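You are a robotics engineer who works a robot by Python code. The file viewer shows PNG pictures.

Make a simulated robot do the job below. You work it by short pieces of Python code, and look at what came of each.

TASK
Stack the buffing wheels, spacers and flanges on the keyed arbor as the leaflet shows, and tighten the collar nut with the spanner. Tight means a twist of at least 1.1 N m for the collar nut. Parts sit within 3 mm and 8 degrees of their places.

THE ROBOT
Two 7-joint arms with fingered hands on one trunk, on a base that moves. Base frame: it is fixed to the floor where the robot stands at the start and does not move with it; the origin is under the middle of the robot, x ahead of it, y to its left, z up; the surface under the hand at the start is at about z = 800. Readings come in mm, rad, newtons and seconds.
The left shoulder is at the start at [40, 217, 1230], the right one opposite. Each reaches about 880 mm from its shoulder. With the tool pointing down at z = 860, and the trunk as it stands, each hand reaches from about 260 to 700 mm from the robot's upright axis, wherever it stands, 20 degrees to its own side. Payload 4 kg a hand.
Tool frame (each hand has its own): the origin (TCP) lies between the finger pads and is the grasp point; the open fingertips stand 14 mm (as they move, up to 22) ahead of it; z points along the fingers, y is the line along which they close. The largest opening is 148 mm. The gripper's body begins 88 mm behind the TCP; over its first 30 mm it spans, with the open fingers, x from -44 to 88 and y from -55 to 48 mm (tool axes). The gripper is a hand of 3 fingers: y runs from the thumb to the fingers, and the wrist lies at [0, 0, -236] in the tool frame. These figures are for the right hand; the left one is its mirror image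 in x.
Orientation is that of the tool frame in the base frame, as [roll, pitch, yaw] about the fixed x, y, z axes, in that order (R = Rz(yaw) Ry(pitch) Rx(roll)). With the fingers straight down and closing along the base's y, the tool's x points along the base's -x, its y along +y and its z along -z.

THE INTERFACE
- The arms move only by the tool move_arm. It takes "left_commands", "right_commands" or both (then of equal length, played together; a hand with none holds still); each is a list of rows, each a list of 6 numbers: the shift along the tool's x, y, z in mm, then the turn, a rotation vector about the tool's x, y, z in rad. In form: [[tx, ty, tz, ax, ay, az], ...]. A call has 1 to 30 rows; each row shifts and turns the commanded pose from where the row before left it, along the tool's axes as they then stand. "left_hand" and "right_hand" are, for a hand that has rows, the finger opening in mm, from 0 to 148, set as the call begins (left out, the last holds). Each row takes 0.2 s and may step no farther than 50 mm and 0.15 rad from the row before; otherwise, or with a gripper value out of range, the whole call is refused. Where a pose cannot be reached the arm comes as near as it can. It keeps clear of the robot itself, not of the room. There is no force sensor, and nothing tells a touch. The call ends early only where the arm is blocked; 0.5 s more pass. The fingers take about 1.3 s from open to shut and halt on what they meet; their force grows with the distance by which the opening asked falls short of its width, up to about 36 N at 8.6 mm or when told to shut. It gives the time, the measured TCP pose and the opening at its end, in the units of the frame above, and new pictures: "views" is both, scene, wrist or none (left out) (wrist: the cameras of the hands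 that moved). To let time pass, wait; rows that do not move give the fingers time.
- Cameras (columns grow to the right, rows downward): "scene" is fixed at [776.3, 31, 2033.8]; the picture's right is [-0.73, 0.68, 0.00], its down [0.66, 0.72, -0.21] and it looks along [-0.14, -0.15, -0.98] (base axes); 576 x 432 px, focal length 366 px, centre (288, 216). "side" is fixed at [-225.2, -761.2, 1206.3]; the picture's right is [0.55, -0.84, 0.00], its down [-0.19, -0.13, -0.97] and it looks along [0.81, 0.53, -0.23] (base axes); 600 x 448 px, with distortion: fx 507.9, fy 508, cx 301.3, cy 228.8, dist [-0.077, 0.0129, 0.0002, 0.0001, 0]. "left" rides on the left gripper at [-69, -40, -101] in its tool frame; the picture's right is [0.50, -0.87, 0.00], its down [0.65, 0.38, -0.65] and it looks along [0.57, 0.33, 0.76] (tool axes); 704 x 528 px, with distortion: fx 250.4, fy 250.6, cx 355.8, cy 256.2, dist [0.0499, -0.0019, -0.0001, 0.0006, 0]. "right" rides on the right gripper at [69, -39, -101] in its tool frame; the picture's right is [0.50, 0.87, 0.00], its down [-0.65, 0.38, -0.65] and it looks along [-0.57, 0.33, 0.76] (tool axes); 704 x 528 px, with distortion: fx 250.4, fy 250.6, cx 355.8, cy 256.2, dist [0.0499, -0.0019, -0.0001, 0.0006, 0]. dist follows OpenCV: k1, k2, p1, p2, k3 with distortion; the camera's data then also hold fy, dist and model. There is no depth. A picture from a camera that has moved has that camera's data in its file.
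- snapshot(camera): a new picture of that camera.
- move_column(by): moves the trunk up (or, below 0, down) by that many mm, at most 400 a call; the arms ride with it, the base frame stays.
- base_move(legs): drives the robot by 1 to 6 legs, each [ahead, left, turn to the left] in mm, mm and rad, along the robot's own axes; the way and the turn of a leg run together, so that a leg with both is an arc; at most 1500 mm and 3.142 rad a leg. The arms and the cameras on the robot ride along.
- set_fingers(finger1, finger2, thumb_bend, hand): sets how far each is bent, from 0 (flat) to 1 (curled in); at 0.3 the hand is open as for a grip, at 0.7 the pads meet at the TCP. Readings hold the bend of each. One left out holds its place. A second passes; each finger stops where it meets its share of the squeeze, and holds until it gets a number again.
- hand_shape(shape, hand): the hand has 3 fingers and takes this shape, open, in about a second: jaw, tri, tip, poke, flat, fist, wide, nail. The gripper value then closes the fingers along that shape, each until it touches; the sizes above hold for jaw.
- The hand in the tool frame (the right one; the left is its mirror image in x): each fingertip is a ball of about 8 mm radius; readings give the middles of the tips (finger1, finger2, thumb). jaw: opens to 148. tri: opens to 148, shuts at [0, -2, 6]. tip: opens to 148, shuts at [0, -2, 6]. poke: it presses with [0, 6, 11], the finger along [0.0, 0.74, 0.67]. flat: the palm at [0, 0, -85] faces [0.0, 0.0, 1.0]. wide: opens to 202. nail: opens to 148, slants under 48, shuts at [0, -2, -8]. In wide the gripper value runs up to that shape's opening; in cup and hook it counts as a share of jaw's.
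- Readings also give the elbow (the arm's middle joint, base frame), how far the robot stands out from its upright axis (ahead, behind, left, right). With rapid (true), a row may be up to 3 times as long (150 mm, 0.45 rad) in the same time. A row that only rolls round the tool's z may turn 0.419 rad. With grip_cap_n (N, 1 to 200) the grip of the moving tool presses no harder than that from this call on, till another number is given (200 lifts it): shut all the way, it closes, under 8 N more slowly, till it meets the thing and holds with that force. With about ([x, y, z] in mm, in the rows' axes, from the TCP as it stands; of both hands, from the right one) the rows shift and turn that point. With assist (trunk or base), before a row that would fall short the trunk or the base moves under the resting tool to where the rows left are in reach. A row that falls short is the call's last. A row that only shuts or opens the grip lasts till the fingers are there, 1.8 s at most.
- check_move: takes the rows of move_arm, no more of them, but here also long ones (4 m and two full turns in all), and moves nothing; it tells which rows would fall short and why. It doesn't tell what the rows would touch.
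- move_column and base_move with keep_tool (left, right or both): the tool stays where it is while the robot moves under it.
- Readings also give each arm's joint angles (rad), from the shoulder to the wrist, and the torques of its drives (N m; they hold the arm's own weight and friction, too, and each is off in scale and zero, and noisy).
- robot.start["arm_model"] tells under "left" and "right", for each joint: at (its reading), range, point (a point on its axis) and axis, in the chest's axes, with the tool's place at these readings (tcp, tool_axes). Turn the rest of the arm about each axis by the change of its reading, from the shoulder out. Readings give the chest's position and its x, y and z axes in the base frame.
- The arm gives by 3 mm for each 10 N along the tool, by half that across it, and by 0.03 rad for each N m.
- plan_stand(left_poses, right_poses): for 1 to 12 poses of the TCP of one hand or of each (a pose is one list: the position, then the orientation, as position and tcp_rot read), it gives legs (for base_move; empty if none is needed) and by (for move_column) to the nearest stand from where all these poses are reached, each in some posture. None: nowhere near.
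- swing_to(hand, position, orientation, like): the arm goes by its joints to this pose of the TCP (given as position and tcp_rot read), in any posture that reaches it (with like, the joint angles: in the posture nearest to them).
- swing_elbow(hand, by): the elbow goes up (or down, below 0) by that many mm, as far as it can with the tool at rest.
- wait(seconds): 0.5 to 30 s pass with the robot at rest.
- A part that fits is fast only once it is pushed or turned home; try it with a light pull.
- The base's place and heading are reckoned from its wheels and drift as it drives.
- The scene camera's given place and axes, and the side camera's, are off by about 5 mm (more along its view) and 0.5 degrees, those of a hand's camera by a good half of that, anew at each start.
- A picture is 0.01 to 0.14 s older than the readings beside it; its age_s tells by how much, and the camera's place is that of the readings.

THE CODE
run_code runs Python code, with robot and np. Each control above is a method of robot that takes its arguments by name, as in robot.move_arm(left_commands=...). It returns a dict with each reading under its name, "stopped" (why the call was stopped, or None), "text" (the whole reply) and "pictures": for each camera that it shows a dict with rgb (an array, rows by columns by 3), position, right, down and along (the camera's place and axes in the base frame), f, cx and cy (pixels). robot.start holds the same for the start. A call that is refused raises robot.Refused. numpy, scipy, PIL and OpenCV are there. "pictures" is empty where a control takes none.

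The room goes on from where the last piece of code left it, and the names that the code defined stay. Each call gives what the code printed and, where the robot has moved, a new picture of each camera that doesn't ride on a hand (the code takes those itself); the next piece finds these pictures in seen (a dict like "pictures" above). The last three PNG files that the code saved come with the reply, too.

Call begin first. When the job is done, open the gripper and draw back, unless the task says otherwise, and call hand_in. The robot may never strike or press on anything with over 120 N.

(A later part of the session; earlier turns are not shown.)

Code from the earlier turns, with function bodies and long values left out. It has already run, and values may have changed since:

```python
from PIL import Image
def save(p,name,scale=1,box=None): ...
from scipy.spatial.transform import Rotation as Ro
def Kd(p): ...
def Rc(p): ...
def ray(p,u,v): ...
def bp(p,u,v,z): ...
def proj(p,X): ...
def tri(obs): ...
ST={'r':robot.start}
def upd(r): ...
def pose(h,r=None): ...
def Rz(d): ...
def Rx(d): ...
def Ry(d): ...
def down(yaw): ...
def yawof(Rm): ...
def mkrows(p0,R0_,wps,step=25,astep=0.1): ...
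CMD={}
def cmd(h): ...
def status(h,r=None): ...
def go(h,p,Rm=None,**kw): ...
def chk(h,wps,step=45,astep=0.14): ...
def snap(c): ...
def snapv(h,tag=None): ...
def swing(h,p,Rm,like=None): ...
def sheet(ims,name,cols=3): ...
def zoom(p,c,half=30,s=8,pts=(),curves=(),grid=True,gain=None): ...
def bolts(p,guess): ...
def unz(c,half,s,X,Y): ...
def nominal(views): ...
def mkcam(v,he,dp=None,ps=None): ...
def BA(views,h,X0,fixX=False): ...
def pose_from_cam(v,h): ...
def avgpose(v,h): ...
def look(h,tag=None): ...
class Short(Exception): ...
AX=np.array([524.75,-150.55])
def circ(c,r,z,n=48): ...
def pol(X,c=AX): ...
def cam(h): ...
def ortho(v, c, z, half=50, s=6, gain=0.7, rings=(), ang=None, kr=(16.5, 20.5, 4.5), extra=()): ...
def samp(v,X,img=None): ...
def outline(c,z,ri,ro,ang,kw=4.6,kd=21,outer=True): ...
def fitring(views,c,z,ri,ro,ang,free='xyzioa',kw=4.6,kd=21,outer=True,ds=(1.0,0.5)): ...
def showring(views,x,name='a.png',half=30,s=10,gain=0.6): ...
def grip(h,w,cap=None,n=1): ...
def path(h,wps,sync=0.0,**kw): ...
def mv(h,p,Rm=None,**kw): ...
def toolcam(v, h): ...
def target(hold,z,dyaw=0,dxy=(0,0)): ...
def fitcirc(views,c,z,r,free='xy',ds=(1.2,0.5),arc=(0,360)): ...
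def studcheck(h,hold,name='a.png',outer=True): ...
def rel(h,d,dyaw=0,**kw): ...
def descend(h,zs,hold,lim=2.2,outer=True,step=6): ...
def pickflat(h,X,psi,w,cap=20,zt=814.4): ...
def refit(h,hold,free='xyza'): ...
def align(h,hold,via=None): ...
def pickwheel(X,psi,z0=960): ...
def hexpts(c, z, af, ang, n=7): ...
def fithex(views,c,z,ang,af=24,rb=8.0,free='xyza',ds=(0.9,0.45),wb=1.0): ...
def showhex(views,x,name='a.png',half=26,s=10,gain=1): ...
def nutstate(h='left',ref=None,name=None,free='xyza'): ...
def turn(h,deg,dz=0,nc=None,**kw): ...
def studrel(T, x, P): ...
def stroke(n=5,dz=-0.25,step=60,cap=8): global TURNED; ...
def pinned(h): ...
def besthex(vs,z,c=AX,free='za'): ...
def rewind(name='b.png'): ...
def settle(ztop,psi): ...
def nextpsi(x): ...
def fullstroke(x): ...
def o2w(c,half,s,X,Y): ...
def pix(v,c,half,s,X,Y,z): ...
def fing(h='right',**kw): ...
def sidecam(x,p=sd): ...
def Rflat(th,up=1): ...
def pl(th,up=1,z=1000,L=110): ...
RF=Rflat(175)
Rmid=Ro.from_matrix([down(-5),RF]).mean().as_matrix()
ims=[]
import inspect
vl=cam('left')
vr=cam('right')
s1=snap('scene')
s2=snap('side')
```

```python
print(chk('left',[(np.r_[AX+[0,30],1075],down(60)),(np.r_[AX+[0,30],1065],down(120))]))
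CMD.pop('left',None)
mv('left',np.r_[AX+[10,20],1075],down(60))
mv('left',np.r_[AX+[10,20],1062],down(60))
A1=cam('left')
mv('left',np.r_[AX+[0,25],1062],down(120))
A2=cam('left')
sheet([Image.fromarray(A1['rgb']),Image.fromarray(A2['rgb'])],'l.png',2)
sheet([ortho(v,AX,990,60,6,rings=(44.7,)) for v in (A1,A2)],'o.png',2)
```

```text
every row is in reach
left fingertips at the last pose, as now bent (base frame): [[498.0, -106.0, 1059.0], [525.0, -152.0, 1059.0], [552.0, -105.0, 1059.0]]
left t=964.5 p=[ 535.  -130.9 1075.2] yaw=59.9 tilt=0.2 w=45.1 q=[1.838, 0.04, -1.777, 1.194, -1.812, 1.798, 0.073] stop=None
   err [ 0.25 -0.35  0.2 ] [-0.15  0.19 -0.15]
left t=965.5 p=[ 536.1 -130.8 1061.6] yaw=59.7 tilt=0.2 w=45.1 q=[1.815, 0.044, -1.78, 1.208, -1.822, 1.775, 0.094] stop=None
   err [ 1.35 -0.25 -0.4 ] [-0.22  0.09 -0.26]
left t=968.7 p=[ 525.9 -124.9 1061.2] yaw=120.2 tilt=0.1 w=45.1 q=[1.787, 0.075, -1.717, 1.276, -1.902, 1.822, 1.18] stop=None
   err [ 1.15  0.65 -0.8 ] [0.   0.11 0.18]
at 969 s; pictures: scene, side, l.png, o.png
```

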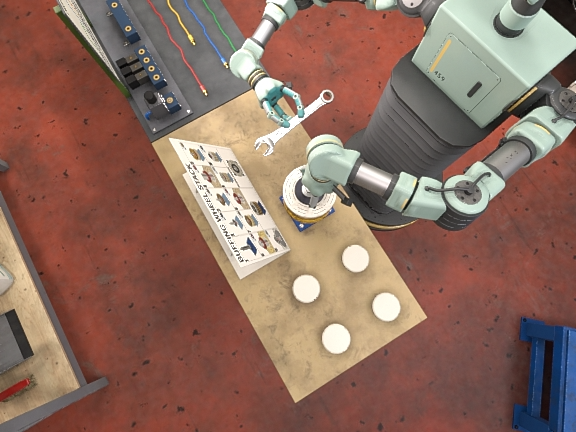

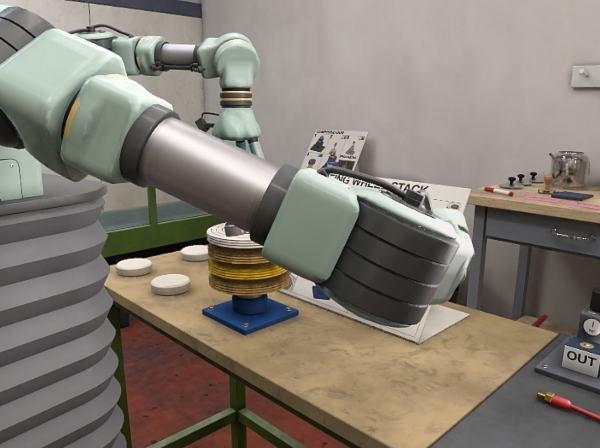

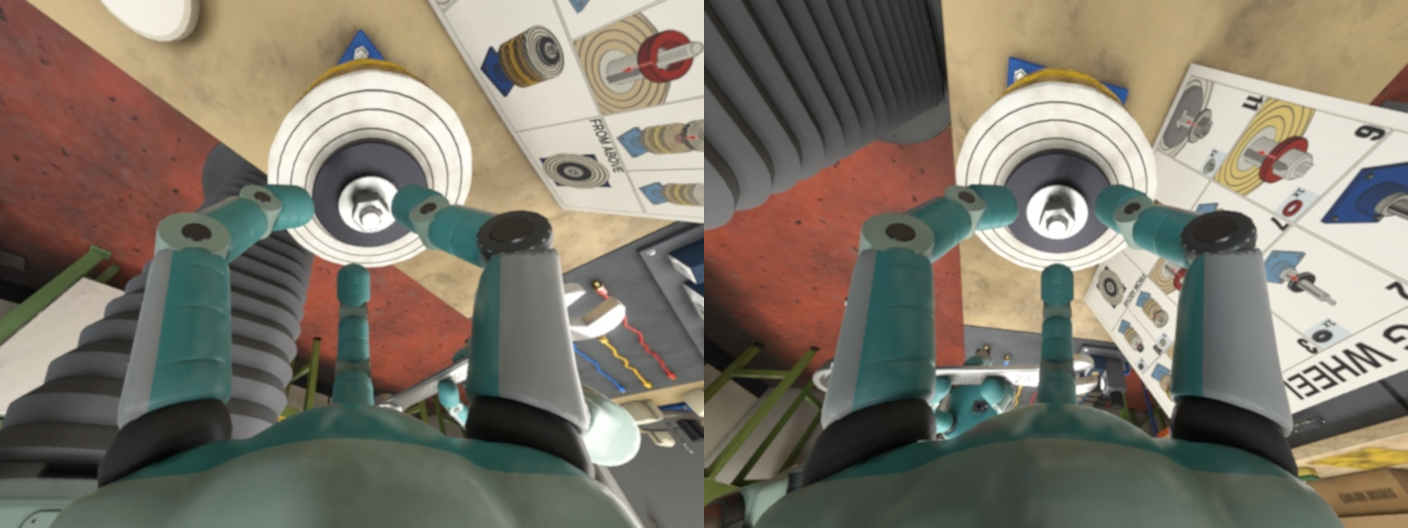

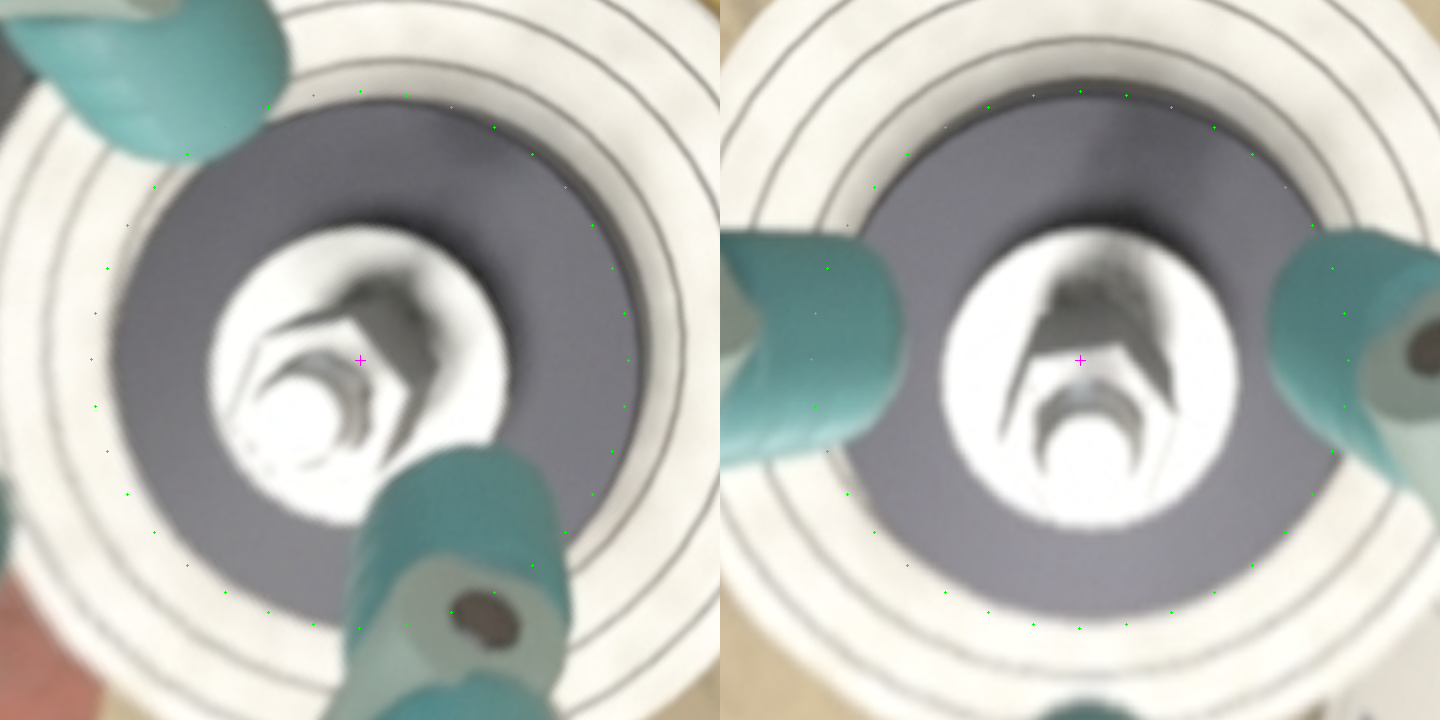

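```python
grip('left',148,None) if False else upd(robot.move_arm(left_commands=[[0]*6]*6,left_hand=148))
AV=[]
for yw,off in [(120,10),(180,10),(60,10),(0,10),(-60,10)]:
    az=np.radians(yw-30)
    mv('left',np.r_[AX+off*np.array([np.cos(az),np.sin(az)]),1050],down(yw),quiet=True)
    AV.append(cam('left'))
    az=yw-30
    s=fitcirc([AV[-1]],AX+[2,0],990,44.7,free='xyz',arc=(az+70,az+290),ds=(1.5,0.5)); 
    s2=fitcirc([AV[-1]],AX+[2,0],995.8,24,free='xyr',ds=(1.5,0.5))
    print(yw,s,s2)
print(fitcirc(AV,AX+[2,0],995.8,24,free='xyzr',ds=(1.5,0.5)))
sheet([ortho(v,AX+[2,0],990,50,5,rings=(44.7,)) for v in AV],'o.png',3)
```

```text
120 [ 525.79 -151.14  988.79   44.7 ] [ 525.53 -150.18  995.8    23.8 ]
180 [ 525.6  -151.39  987.54   44.7 ] [ 524.61 -150.89  995.8    23.81]
60 [ 525.76 -151.95  988.5    44.7 ] [ 526.34 -151.29  995.8    24.03]
0 [ 525.87 -151.55  987.74   44.7 ] [ 526.3  -152.14  995.8    23.83]
-60 [ 525.   -152.8   989.32   44.7 ] [ 524.38 -152.85  995.8    24.  ]
[ 525.26 -151.63  993.77   24.19]
at 988 s; pictures: scene, side, o.png
```

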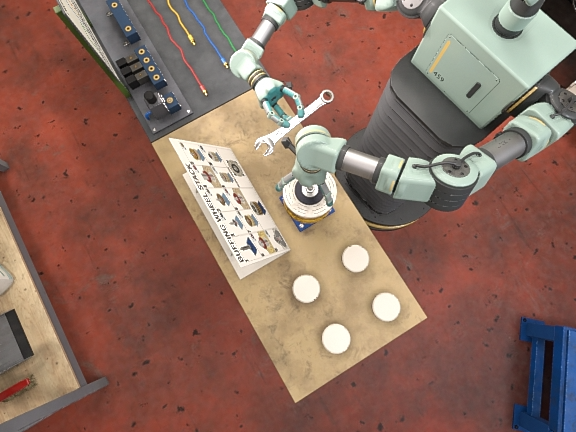

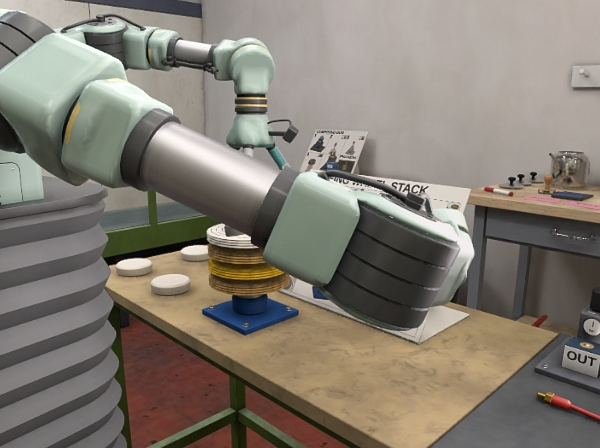

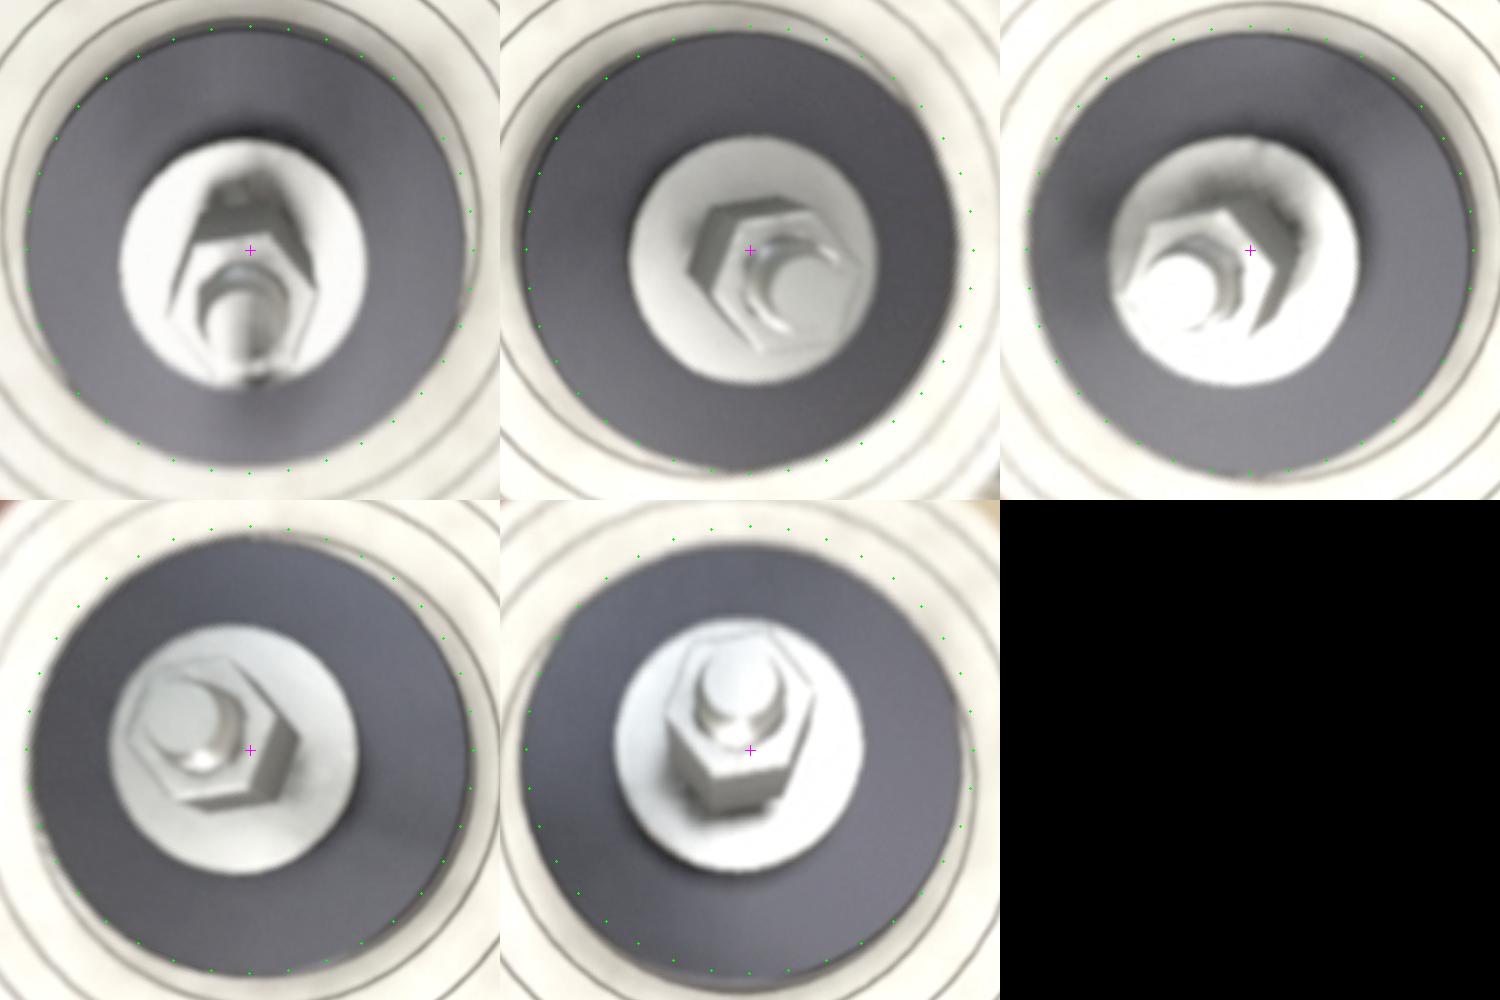

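```python
AX_old=AX.copy(); AX=np.array([525.5,-151.7])
ZF=988.4
def pin2(c):
    az=np.degrees(np.arctan2(*(c['position'][:2]-AX)[::-1]))
    s=fitcirc([c],AX,ZF,44.7,free='xy',arc=(az+70,az+290),ds=(1.5,0.5)); d=np.r_[AX-s[:2],0]
    c=dict(c); c['position']=c['position']+d; c['pin']=d; return c
AVp=[pin2(c) for c in AV]
hx=besthex(AVp,1006.7,c=AX,free='za'); print(hx)
print(fitcirc(AVp,AX,994,24,free='xyzr',ds=(1.5,0.5)))
P,N=hexpts(hx[:2],hx[2],24,hx[3])
sheet([ortho(v,AX,hx[2],25,10,extra=P) for v in AVp],'o.png',3)
status('right'); print(ST['r']['text'])
mv('left',np.r_[AX+[0,10],1065],down(30),quiet=True)
mv('left',np.r_[AX+[0,20],1090],down(120))
status('right')
```

```text
[ 525.5  -151.7  1006.69   41.24   24.      8.  ]
[ 525.18 -151.56  994.64   24.04]
right t=987.7 p=[ 430.2 -328.6 1039.1] yaw=-5.0 tilt=90.2 w=13.6 q=[0.642, 1.091, -0.836, 1.525, -0.742, 1.452, 0.997] stop=None
time: 987.7
left_position: [525.2, -162.6, 1050.6]
left_tcp_rot: [3.14, -0.001, 2.089]
left_grip_width: 147.4
left_shape: tri
left_bend: [0.3, 0.3, 0.3]
left_fingertips: [[-71.3, 41.1, 6.7], [70.0, 40.9, 5.7], [-0.1, -82.0, 6.1]]
left_joint angles: [1.855, -0.047, -1.881, 1.164, -1.688, 1.676, -1.948]
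left_joint torques: [20.21, 2.13, 5.33, -3.73, -0.12, 0.08, 0.04]
left_elbow: [388.7, 86.9, 1324.6]
right_position: [430.2, -328.6, 1039.1]
right_tcp_rot: [1.568, 0.003, 3.052]
right_grip_width: 13.6
right_shape: fingers
right_bend: [0.6, 0.6, 0.69]
right_fingertips: [[23.6, 11.5, 5.8], [-23.6, 12.2, 6.7], [-0.2, -4.7, 1.5]]
right_joint angles: [0.642, 1.091, -0.836, 1.525, -0.742, 1.452, 0.997]
right_joint torques: [14.45, 11.25, 6.58, 2.85, 1.25, 0.99, -0.02]
right_elbow: [130.2, -602.8, 1091.2]
trunk travel left (down, up): [-404.0, 102.0]
robot x, y, heading: [-9.3, -66.3, -0.05]
stands out: [625.0, 276.0, 276.0, 605.0]
chest position: [-5.6, -68.7, 1230.7]
chest axes: [[0.9988, -0.0483, -0.0047], [0.0483, 0.9988, 0.0024], [0.0046, -0.0026, 1.0]]
left t=995.1 p=[ 525.1 -131.1 1090.5] yaw=120.0 tilt=0.1 w=147.4 q=[1.852, 0.054, -1.73, 1.239, -1.85, 1.848, 1.143] stop=None
   err [-0.4  0.6  0.5] [-0.05 -0.14 -0.05]
right t=995.1 p=[ 430.2 -328.8 1039.3] yaw=-5.0 tilt=90.2 w=13.6 q=[0.641, 1.089, -0.838, 1.518, -0.744, 1.457, 0.988] stop=None
at 995 s; pictures: scene, side, o.png
```

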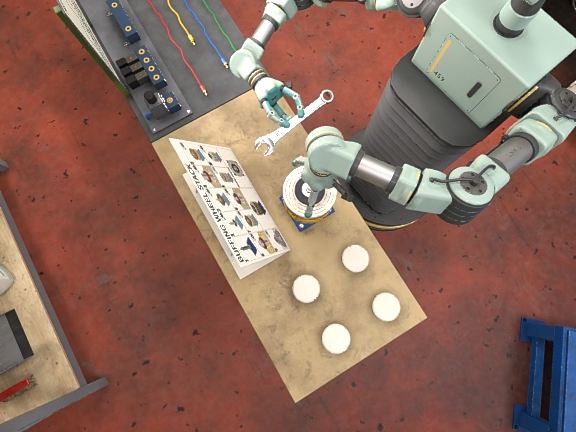

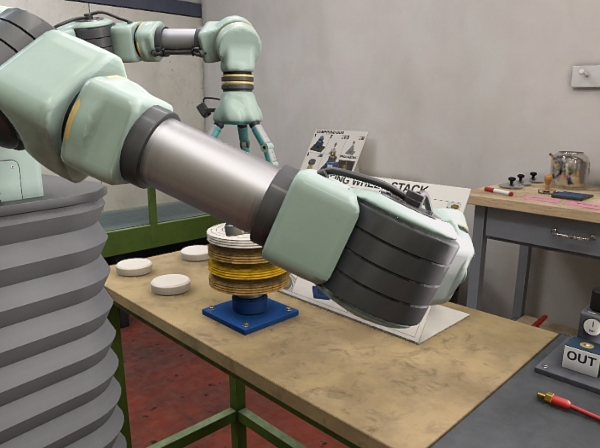

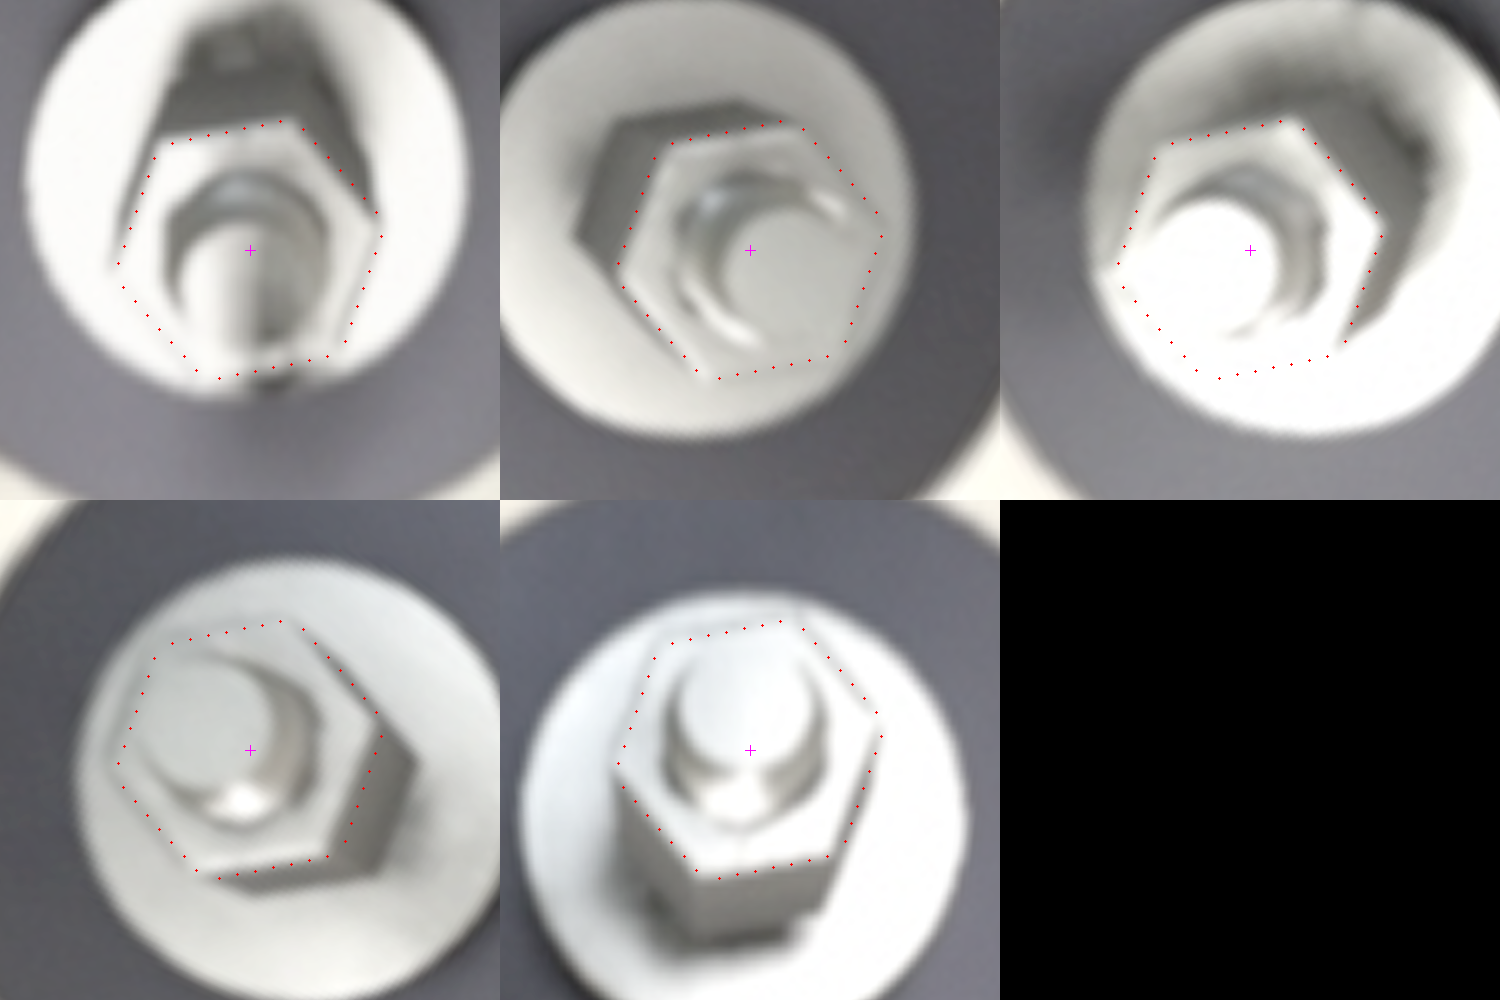

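```python
CMD.pop('right',None)
mv('left',np.r_[AX+[10,30],1105],down(120),quiet=True)
RF=Rflat(176.7)
print(chk('right',[(np.array([405,-250,1036.]),RF),(np.array([400,-146,1036.]),RF)]))
mv('right',np.array([405,-250,1036.]),RF,step=15)
mv('right',np.array([400,-146,1036.]),RF,step=12)
B1=cam('left'); BR=cam('right')
sheet([Image.fromarray(B1['rgb']),Image.fromarray(BR['rgb'])],'l.png',2)
print(ST['r']['right_fingertips'],ST['r']['right_joint torques'])
```

```text
every row is in reach
right fingertips at the last pose, as now bent (base frame): [[376.0, -140.0, 1048.0], [422.0, -142.0, 1048.0], [399.0, -145.0, 1032.0]]
right t=997.5 p=[ 403.5 -250.5 1035.2] yaw=-3.8 tilt=90.2 w=13.6 q=[0.59, 1.054, -0.857, 1.765, -0.709, 1.166, 1.134] stop=None
   err [-1.5 -0.5 -0.8] [ 0.23  0.22 -0.23]
right t=999.8 p=[ 398.6 -146.8 1034.6] yaw=-3.0 tilt=89.8 w=13.6 q=[0.663, 0.899, -0.969, 1.92, -0.785, 0.836, 1.377] stop=None
   err [-1.4 -0.8 -1.4] [-0.19 -0.1   0.23]
[[23.6, 11.5, 5.8], [-23.6, 12.2, 6.7], [-0.3, -5.4, 1.8]] [14.85, 7.54, 6.54, 4.19, 0.84, 0.44, -0.01]
at 1001 s; pictures: scene, side, l.png
```

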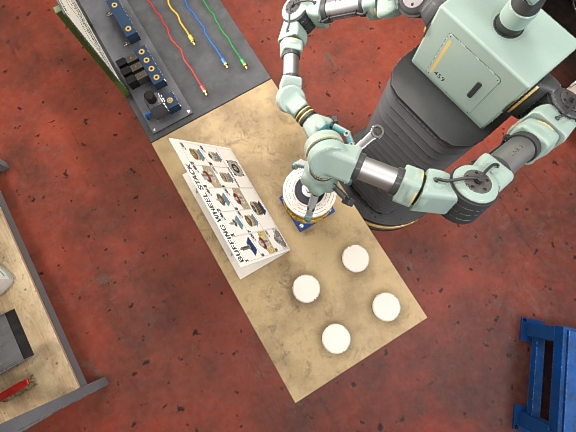

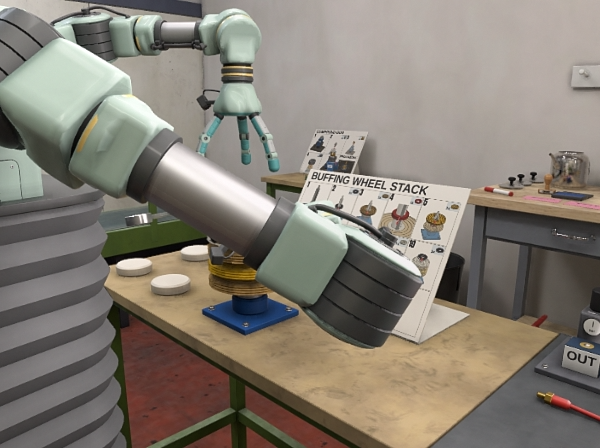

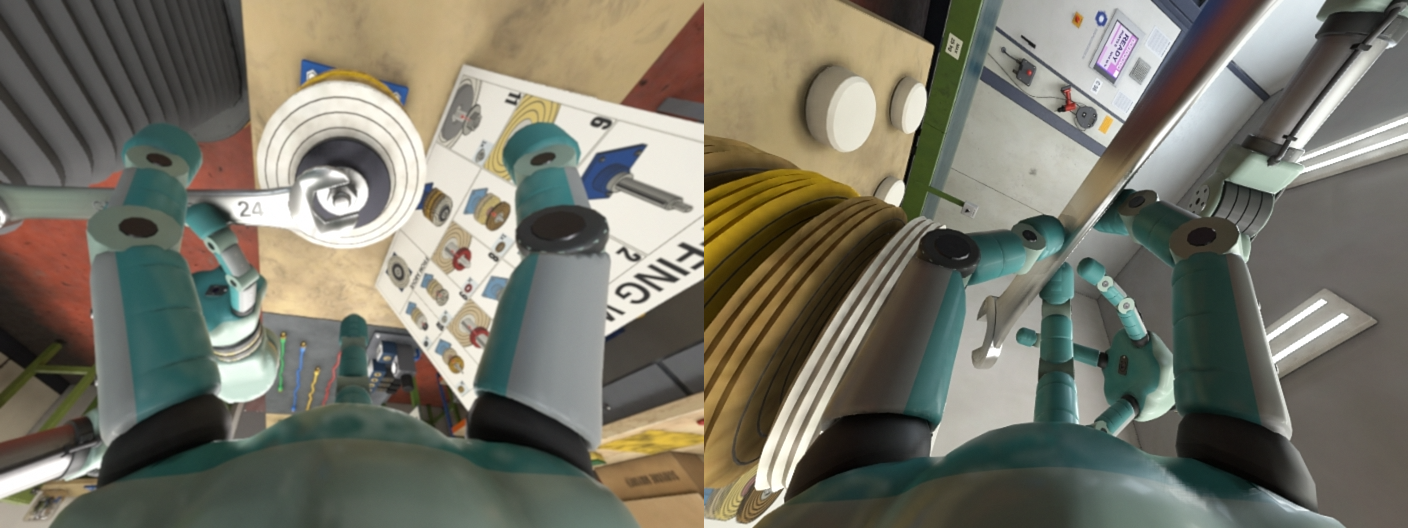

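```python
BV=[B1]
for yw,off in [(120,(15,10)),(60,(15,5)),(0,(15,0))]:
    mv('left',np.r_[AX+off,1085],down(yw),quiet=True)
    BV.append(cam('left'))
BR2=cam('right')
print(ST['r']['right_fingertips']); status('right')
sheet([ortho(v,AX+[-20,0],1040,60,4,gain=1.2) for v in BV]+[zoom(BR,(295,320),60,4),zoom(BR2,(295,320),60,4)],'o.png',3)
sheet([Image.fromarray(v['rgb']) for v in BV[1:]]+[Image.fromarray(BR2['rgb'])],'l.png',2)
```

```text
[[23.6, 11.5, 5.8], [-23.6, 12.2, 6.7], [-0.3, -5.4, 1.8]]
right t=1009.3 p=[ 399.5 -147.5 1035.5] yaw=-3.0 tilt=89.8 w=13.6 q=[0.663, 0.901, -0.97, 1.923, -0.785, 0.834, 1.379] stop=None
at 1009 s; pictures: scene, side, o.png, l.png
```

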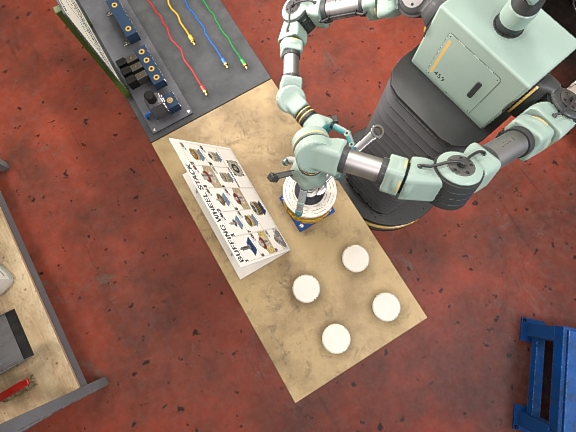

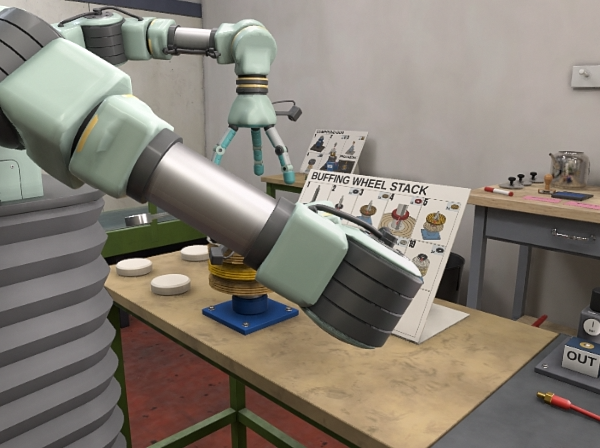

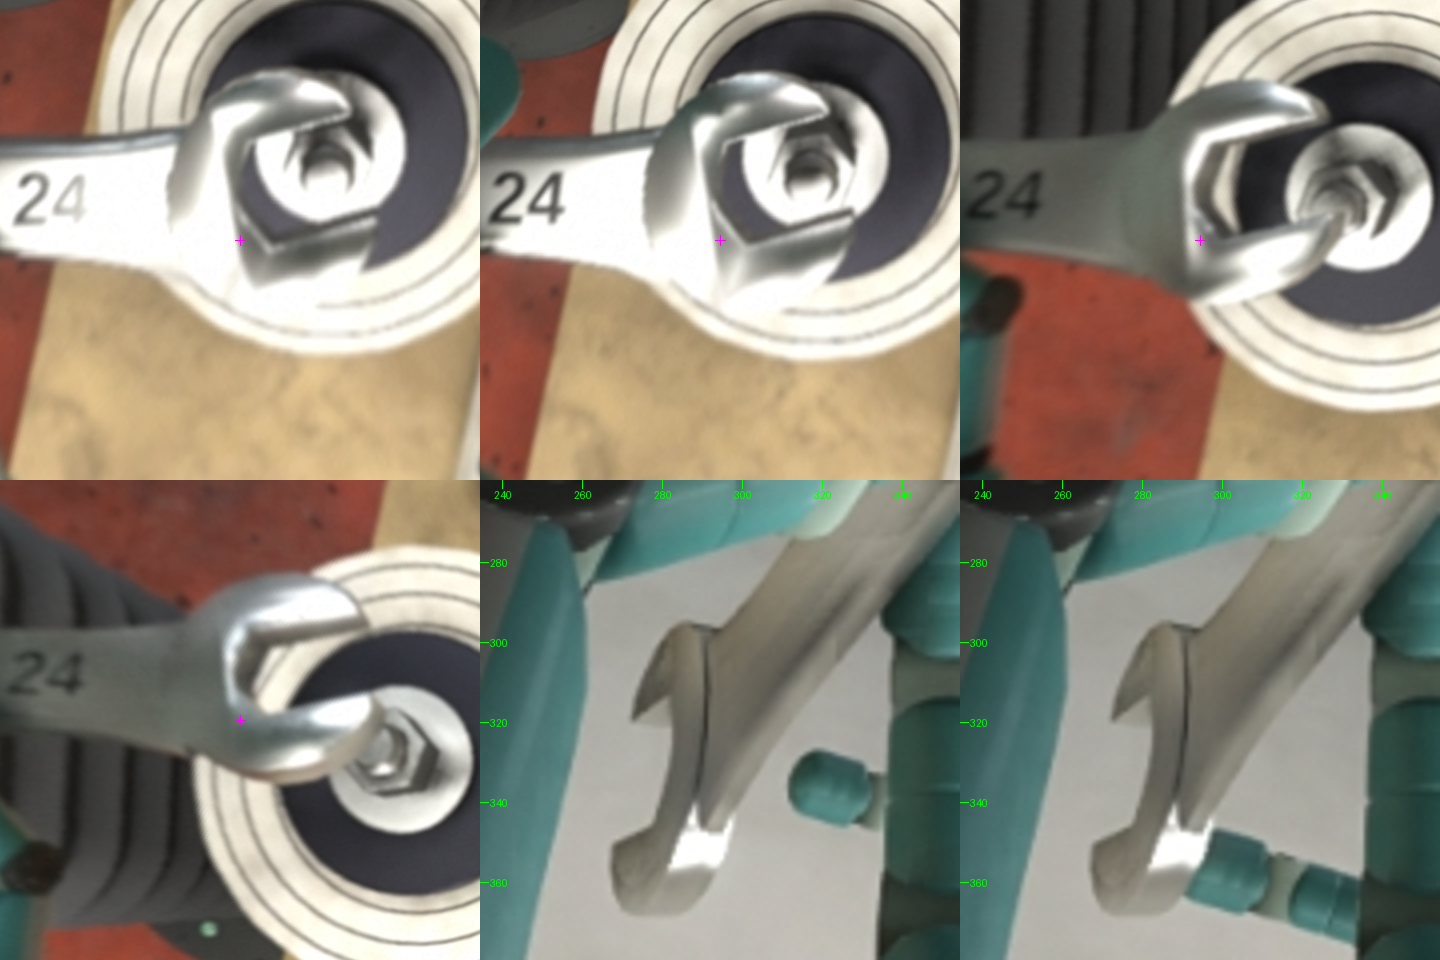

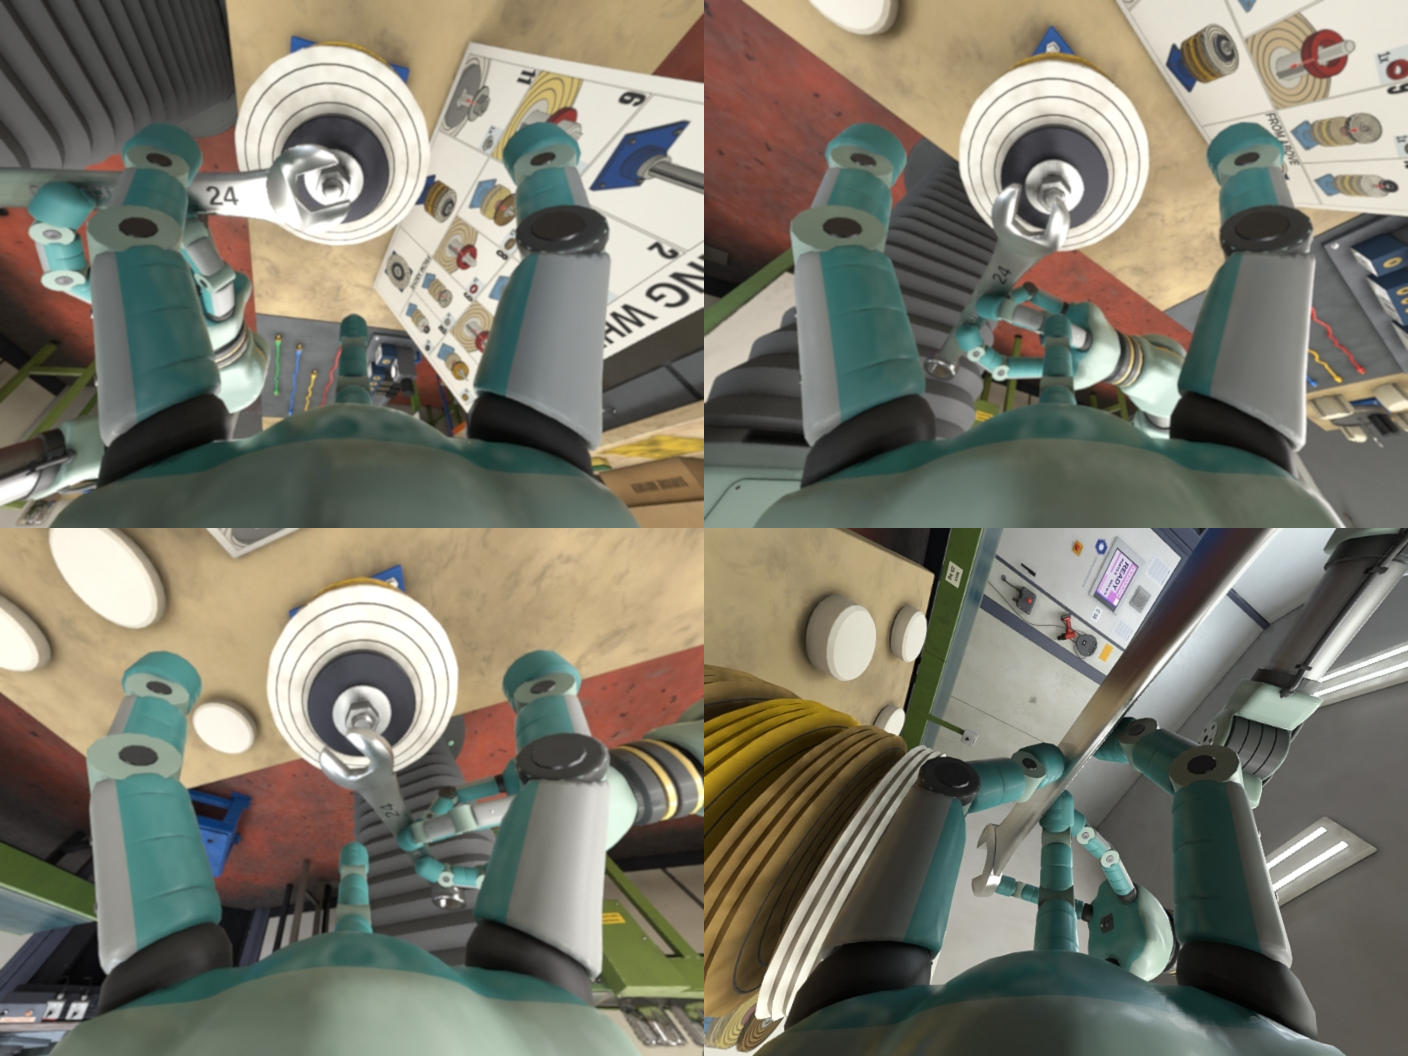

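```python
J0=np.array([515,-142,1040.])
sheet([zoom(v,proj(v,J0)[0],48,8,gain=1.3) for v in BV[1:]]+[zoom(BR2,(290,330),48,8)],'o.png',2)
for v in BV+[BR2]: print(v['position'],proj(v,J0))
```

```text
[ 538.1   -43.18 1207.24] [[325.53 209.22]]
[ 543.    -63.58 1188.19] [[312.43 196.82]]
[ 609.76 -108.4  1186.71] [[329.85 224.88]]
[ 609.04 -193.42 1186.71] [[358.11 234.02]]
[ 325.53 -244.75  998.12] [[286.67 334.54]]
at 1009 s; pictures: o.png
```

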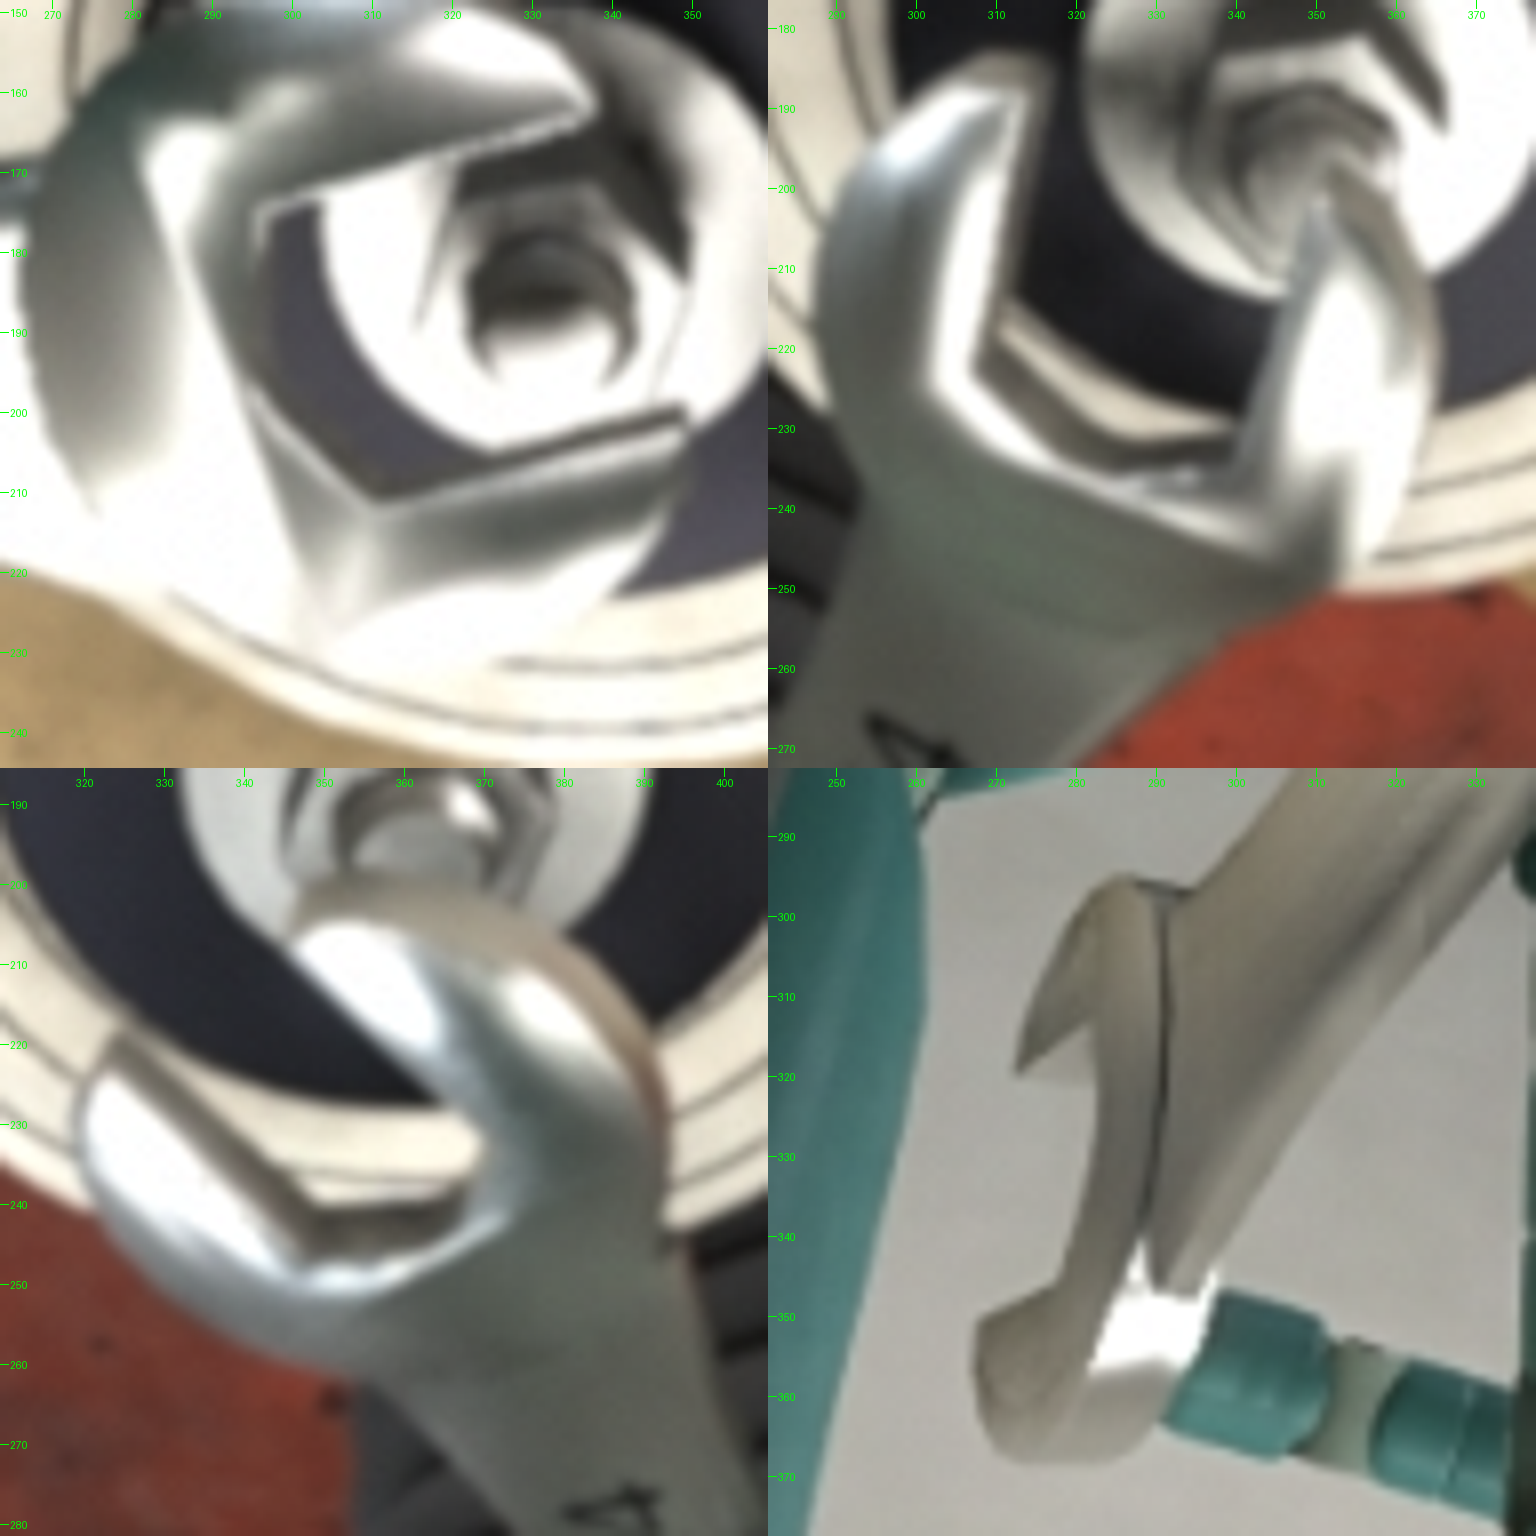

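```python
from scipy.optimize import least_squares
def spm(Lt=18,h=3.0):
    w=12.43
    d={'Lt':(Lt,w),'Lc':(-7.15,w),'V':(-14.3,0),'Rc':(-7.15,-w),'Rt':(Lt,-w)}
    M={}
    for k,(x,y) in d.items(): M[k+'+']=np.array([x,y,h]); M[k+'-']=np.array([x,y,-h])
    M['ring']=np.r_[242.5*np.array([np.cos(np.radians(165.5)),np.sin(np.radians(165.5))]),5]
    return M
def px(x0,y0,X,Y,s=8): return np.array([x0+X/s-.5,y0+Y/s-.5])
BVp=[pin2(v) for v in BV]; print([v['pin'] for v in BVp])
obs=[]
for k,(X,Y) in {'Lt+':(592,112),'Lc+':(265,215),'V+':(255,400),'Rc+':(380,508),'Rt+':(688,425),'Rt-':(683,402)}.items(): obs.append((1,k,px(264,149,X,Y),1))
for k,(X,Y) in {'Lt+':(1030,92),'Lt-':(1058,58),'Lc+':(972,375),'Lc-':(1003,335),'V+':(1105,472),'V-':(1130,440),'Rc+':(1235,465),'Rt+':(1322,195),'Rt-':(1330,160)}.items(): obs.append((2,k,px(282,177,X-768,Y),1))
for k,(X,Y) in {'Lt+':(108,1068),'Lt-':(122,1028),'Lc+':(310,1255),'Lc-':(315,1207),'V+':(460,1238),'V-':(465,1195),'Rt+':(295,950)}.items(): obs.append((3,k,px(310,186,X,Y-768),1))
obs+=[(2,'ring',np.array([235,368.]),0.5),(3,'ring',np.array([448,374.]),0.5)]
def fitsp(views,obs,x0):
    def res(x):
        M=spm(x[6],x[7]); Rm=Ro.from_euler('xyz',x[3:6],degrees=True).as_matrix()
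        return np.concatenate([w*(proj(views[i],x[:3]+Rm@M[k])[0]-uv) for i,k,uv,w in obs])
    s=least_squares(res,x0); J=s.jac; sd_=np.sqrt(np.diag(np.linalg.inv(J.T@J))*np.mean(s.fun**2))
    return s.x,s.fun,sd_
for views in (BV,BVp):
    x,f,sd_=fitsp(views,obs,np.r_[515,-142,1040,0,0,11,18,3]); print(x,sd_,np.round(f,1))
xs=x; Rs=Ro.from_euler('xyz',x[3:6],degrees=True).as_matrix(); print('normal',Rs[:,2])
def spcurves(p,Rm,Lt=18,h=3):
    M=spm(Lt,h); cs=[]
    for sg in '+-':
        ks=['Lt','Lc','V','Rc','Rt']
        cs.append(np.concatenate([np.linspace(M[a+sg],M[b+sg],10) for a,b in zip(ks,ks[1:])]))
    e=np.array([np.cos(np.radians(165.5)),np.sin(np.radians(165.5)),0]); t=np.array([-e[1],e[0],0])
    for sg in (1,-1): cs.append(np.array([e*l+t*11*sg for l in range(50,220,5)]))
    return [p+c@Rm.T for c in cs]
cs=spcurves(xs[:3],Rs,xs[6],xs[7])
sheet([zoom(v,proj(v,J0)[0],48,6,gain=1.3,curves=[proj(v,c) for c in cs]) for v in BVp[1:]]+[zoom(BR2,(290,330),48,6,curves=[proj(BR2,c) for c in cs])],'o.png',2)
zoom(BR2,(400,190),(190,190),3,curves=[proj(BR2,c) for c in cs]).save('r.png')
```

```text
[array([-0.28,  0.04,  0.  ]), array([-0.64, -0.31,  0.  ]), array([ 0.38, -0.09,  0.  ]), array([-0.72, -0.1 ,  0.  ])]
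[ 516.81 -139.31 1035.3   -10.94    3.85   13.83   19.21    3.65] [0.23 0.13 0.32 1.09 0.39 0.24 0.26 0.24] [ 0.6  0.7  0.6 -0.8 -1.4 -1.8 -0.  -0.2 -0.6  0.3  0.  -0.1  0.4  0.3  0.2  0.8  0.9 -0.6  0.3 -0.1 -1.   1.2 -1.5  0.4  1.3 -0.4  0.3  0.2  1.3  0.5 -0.7
  1.2  0.2  0.1 -0.3 -0.1  0.9 -0.4 -1.1  0.9 -0.3 -0.2 -0.7 -1.7  0.9  0.5  0.6 -0.3]
[ 516.38 -139.54 1034.95  -10.37    3.75   13.8    19.29    3.77] [0.27 0.16 0.39 1.29 0.47 0.29 0.31 0.29] [ 1.   0.5  1.  -1.1 -1.1 -2.1  0.3 -0.5 -0.2 -0.   0.4 -0.6  0.2  1.2 -0.1  1.6  0.7  0.2  0.   0.5 -1.3  1.8 -1.8  0.8  1.   0.2  0.   0.9  0.9  1.  -0.9
  0.7  0.  -0.6 -0.4 -0.5  0.8 -1.  -1.1  0.3 -0.3 -0.9 -0.8 -2.4  0.8  0.6  0.6 -0.4]
normal [0.02 0.19 0.98]
at 1009 s; pictures: o.png, r.png
```

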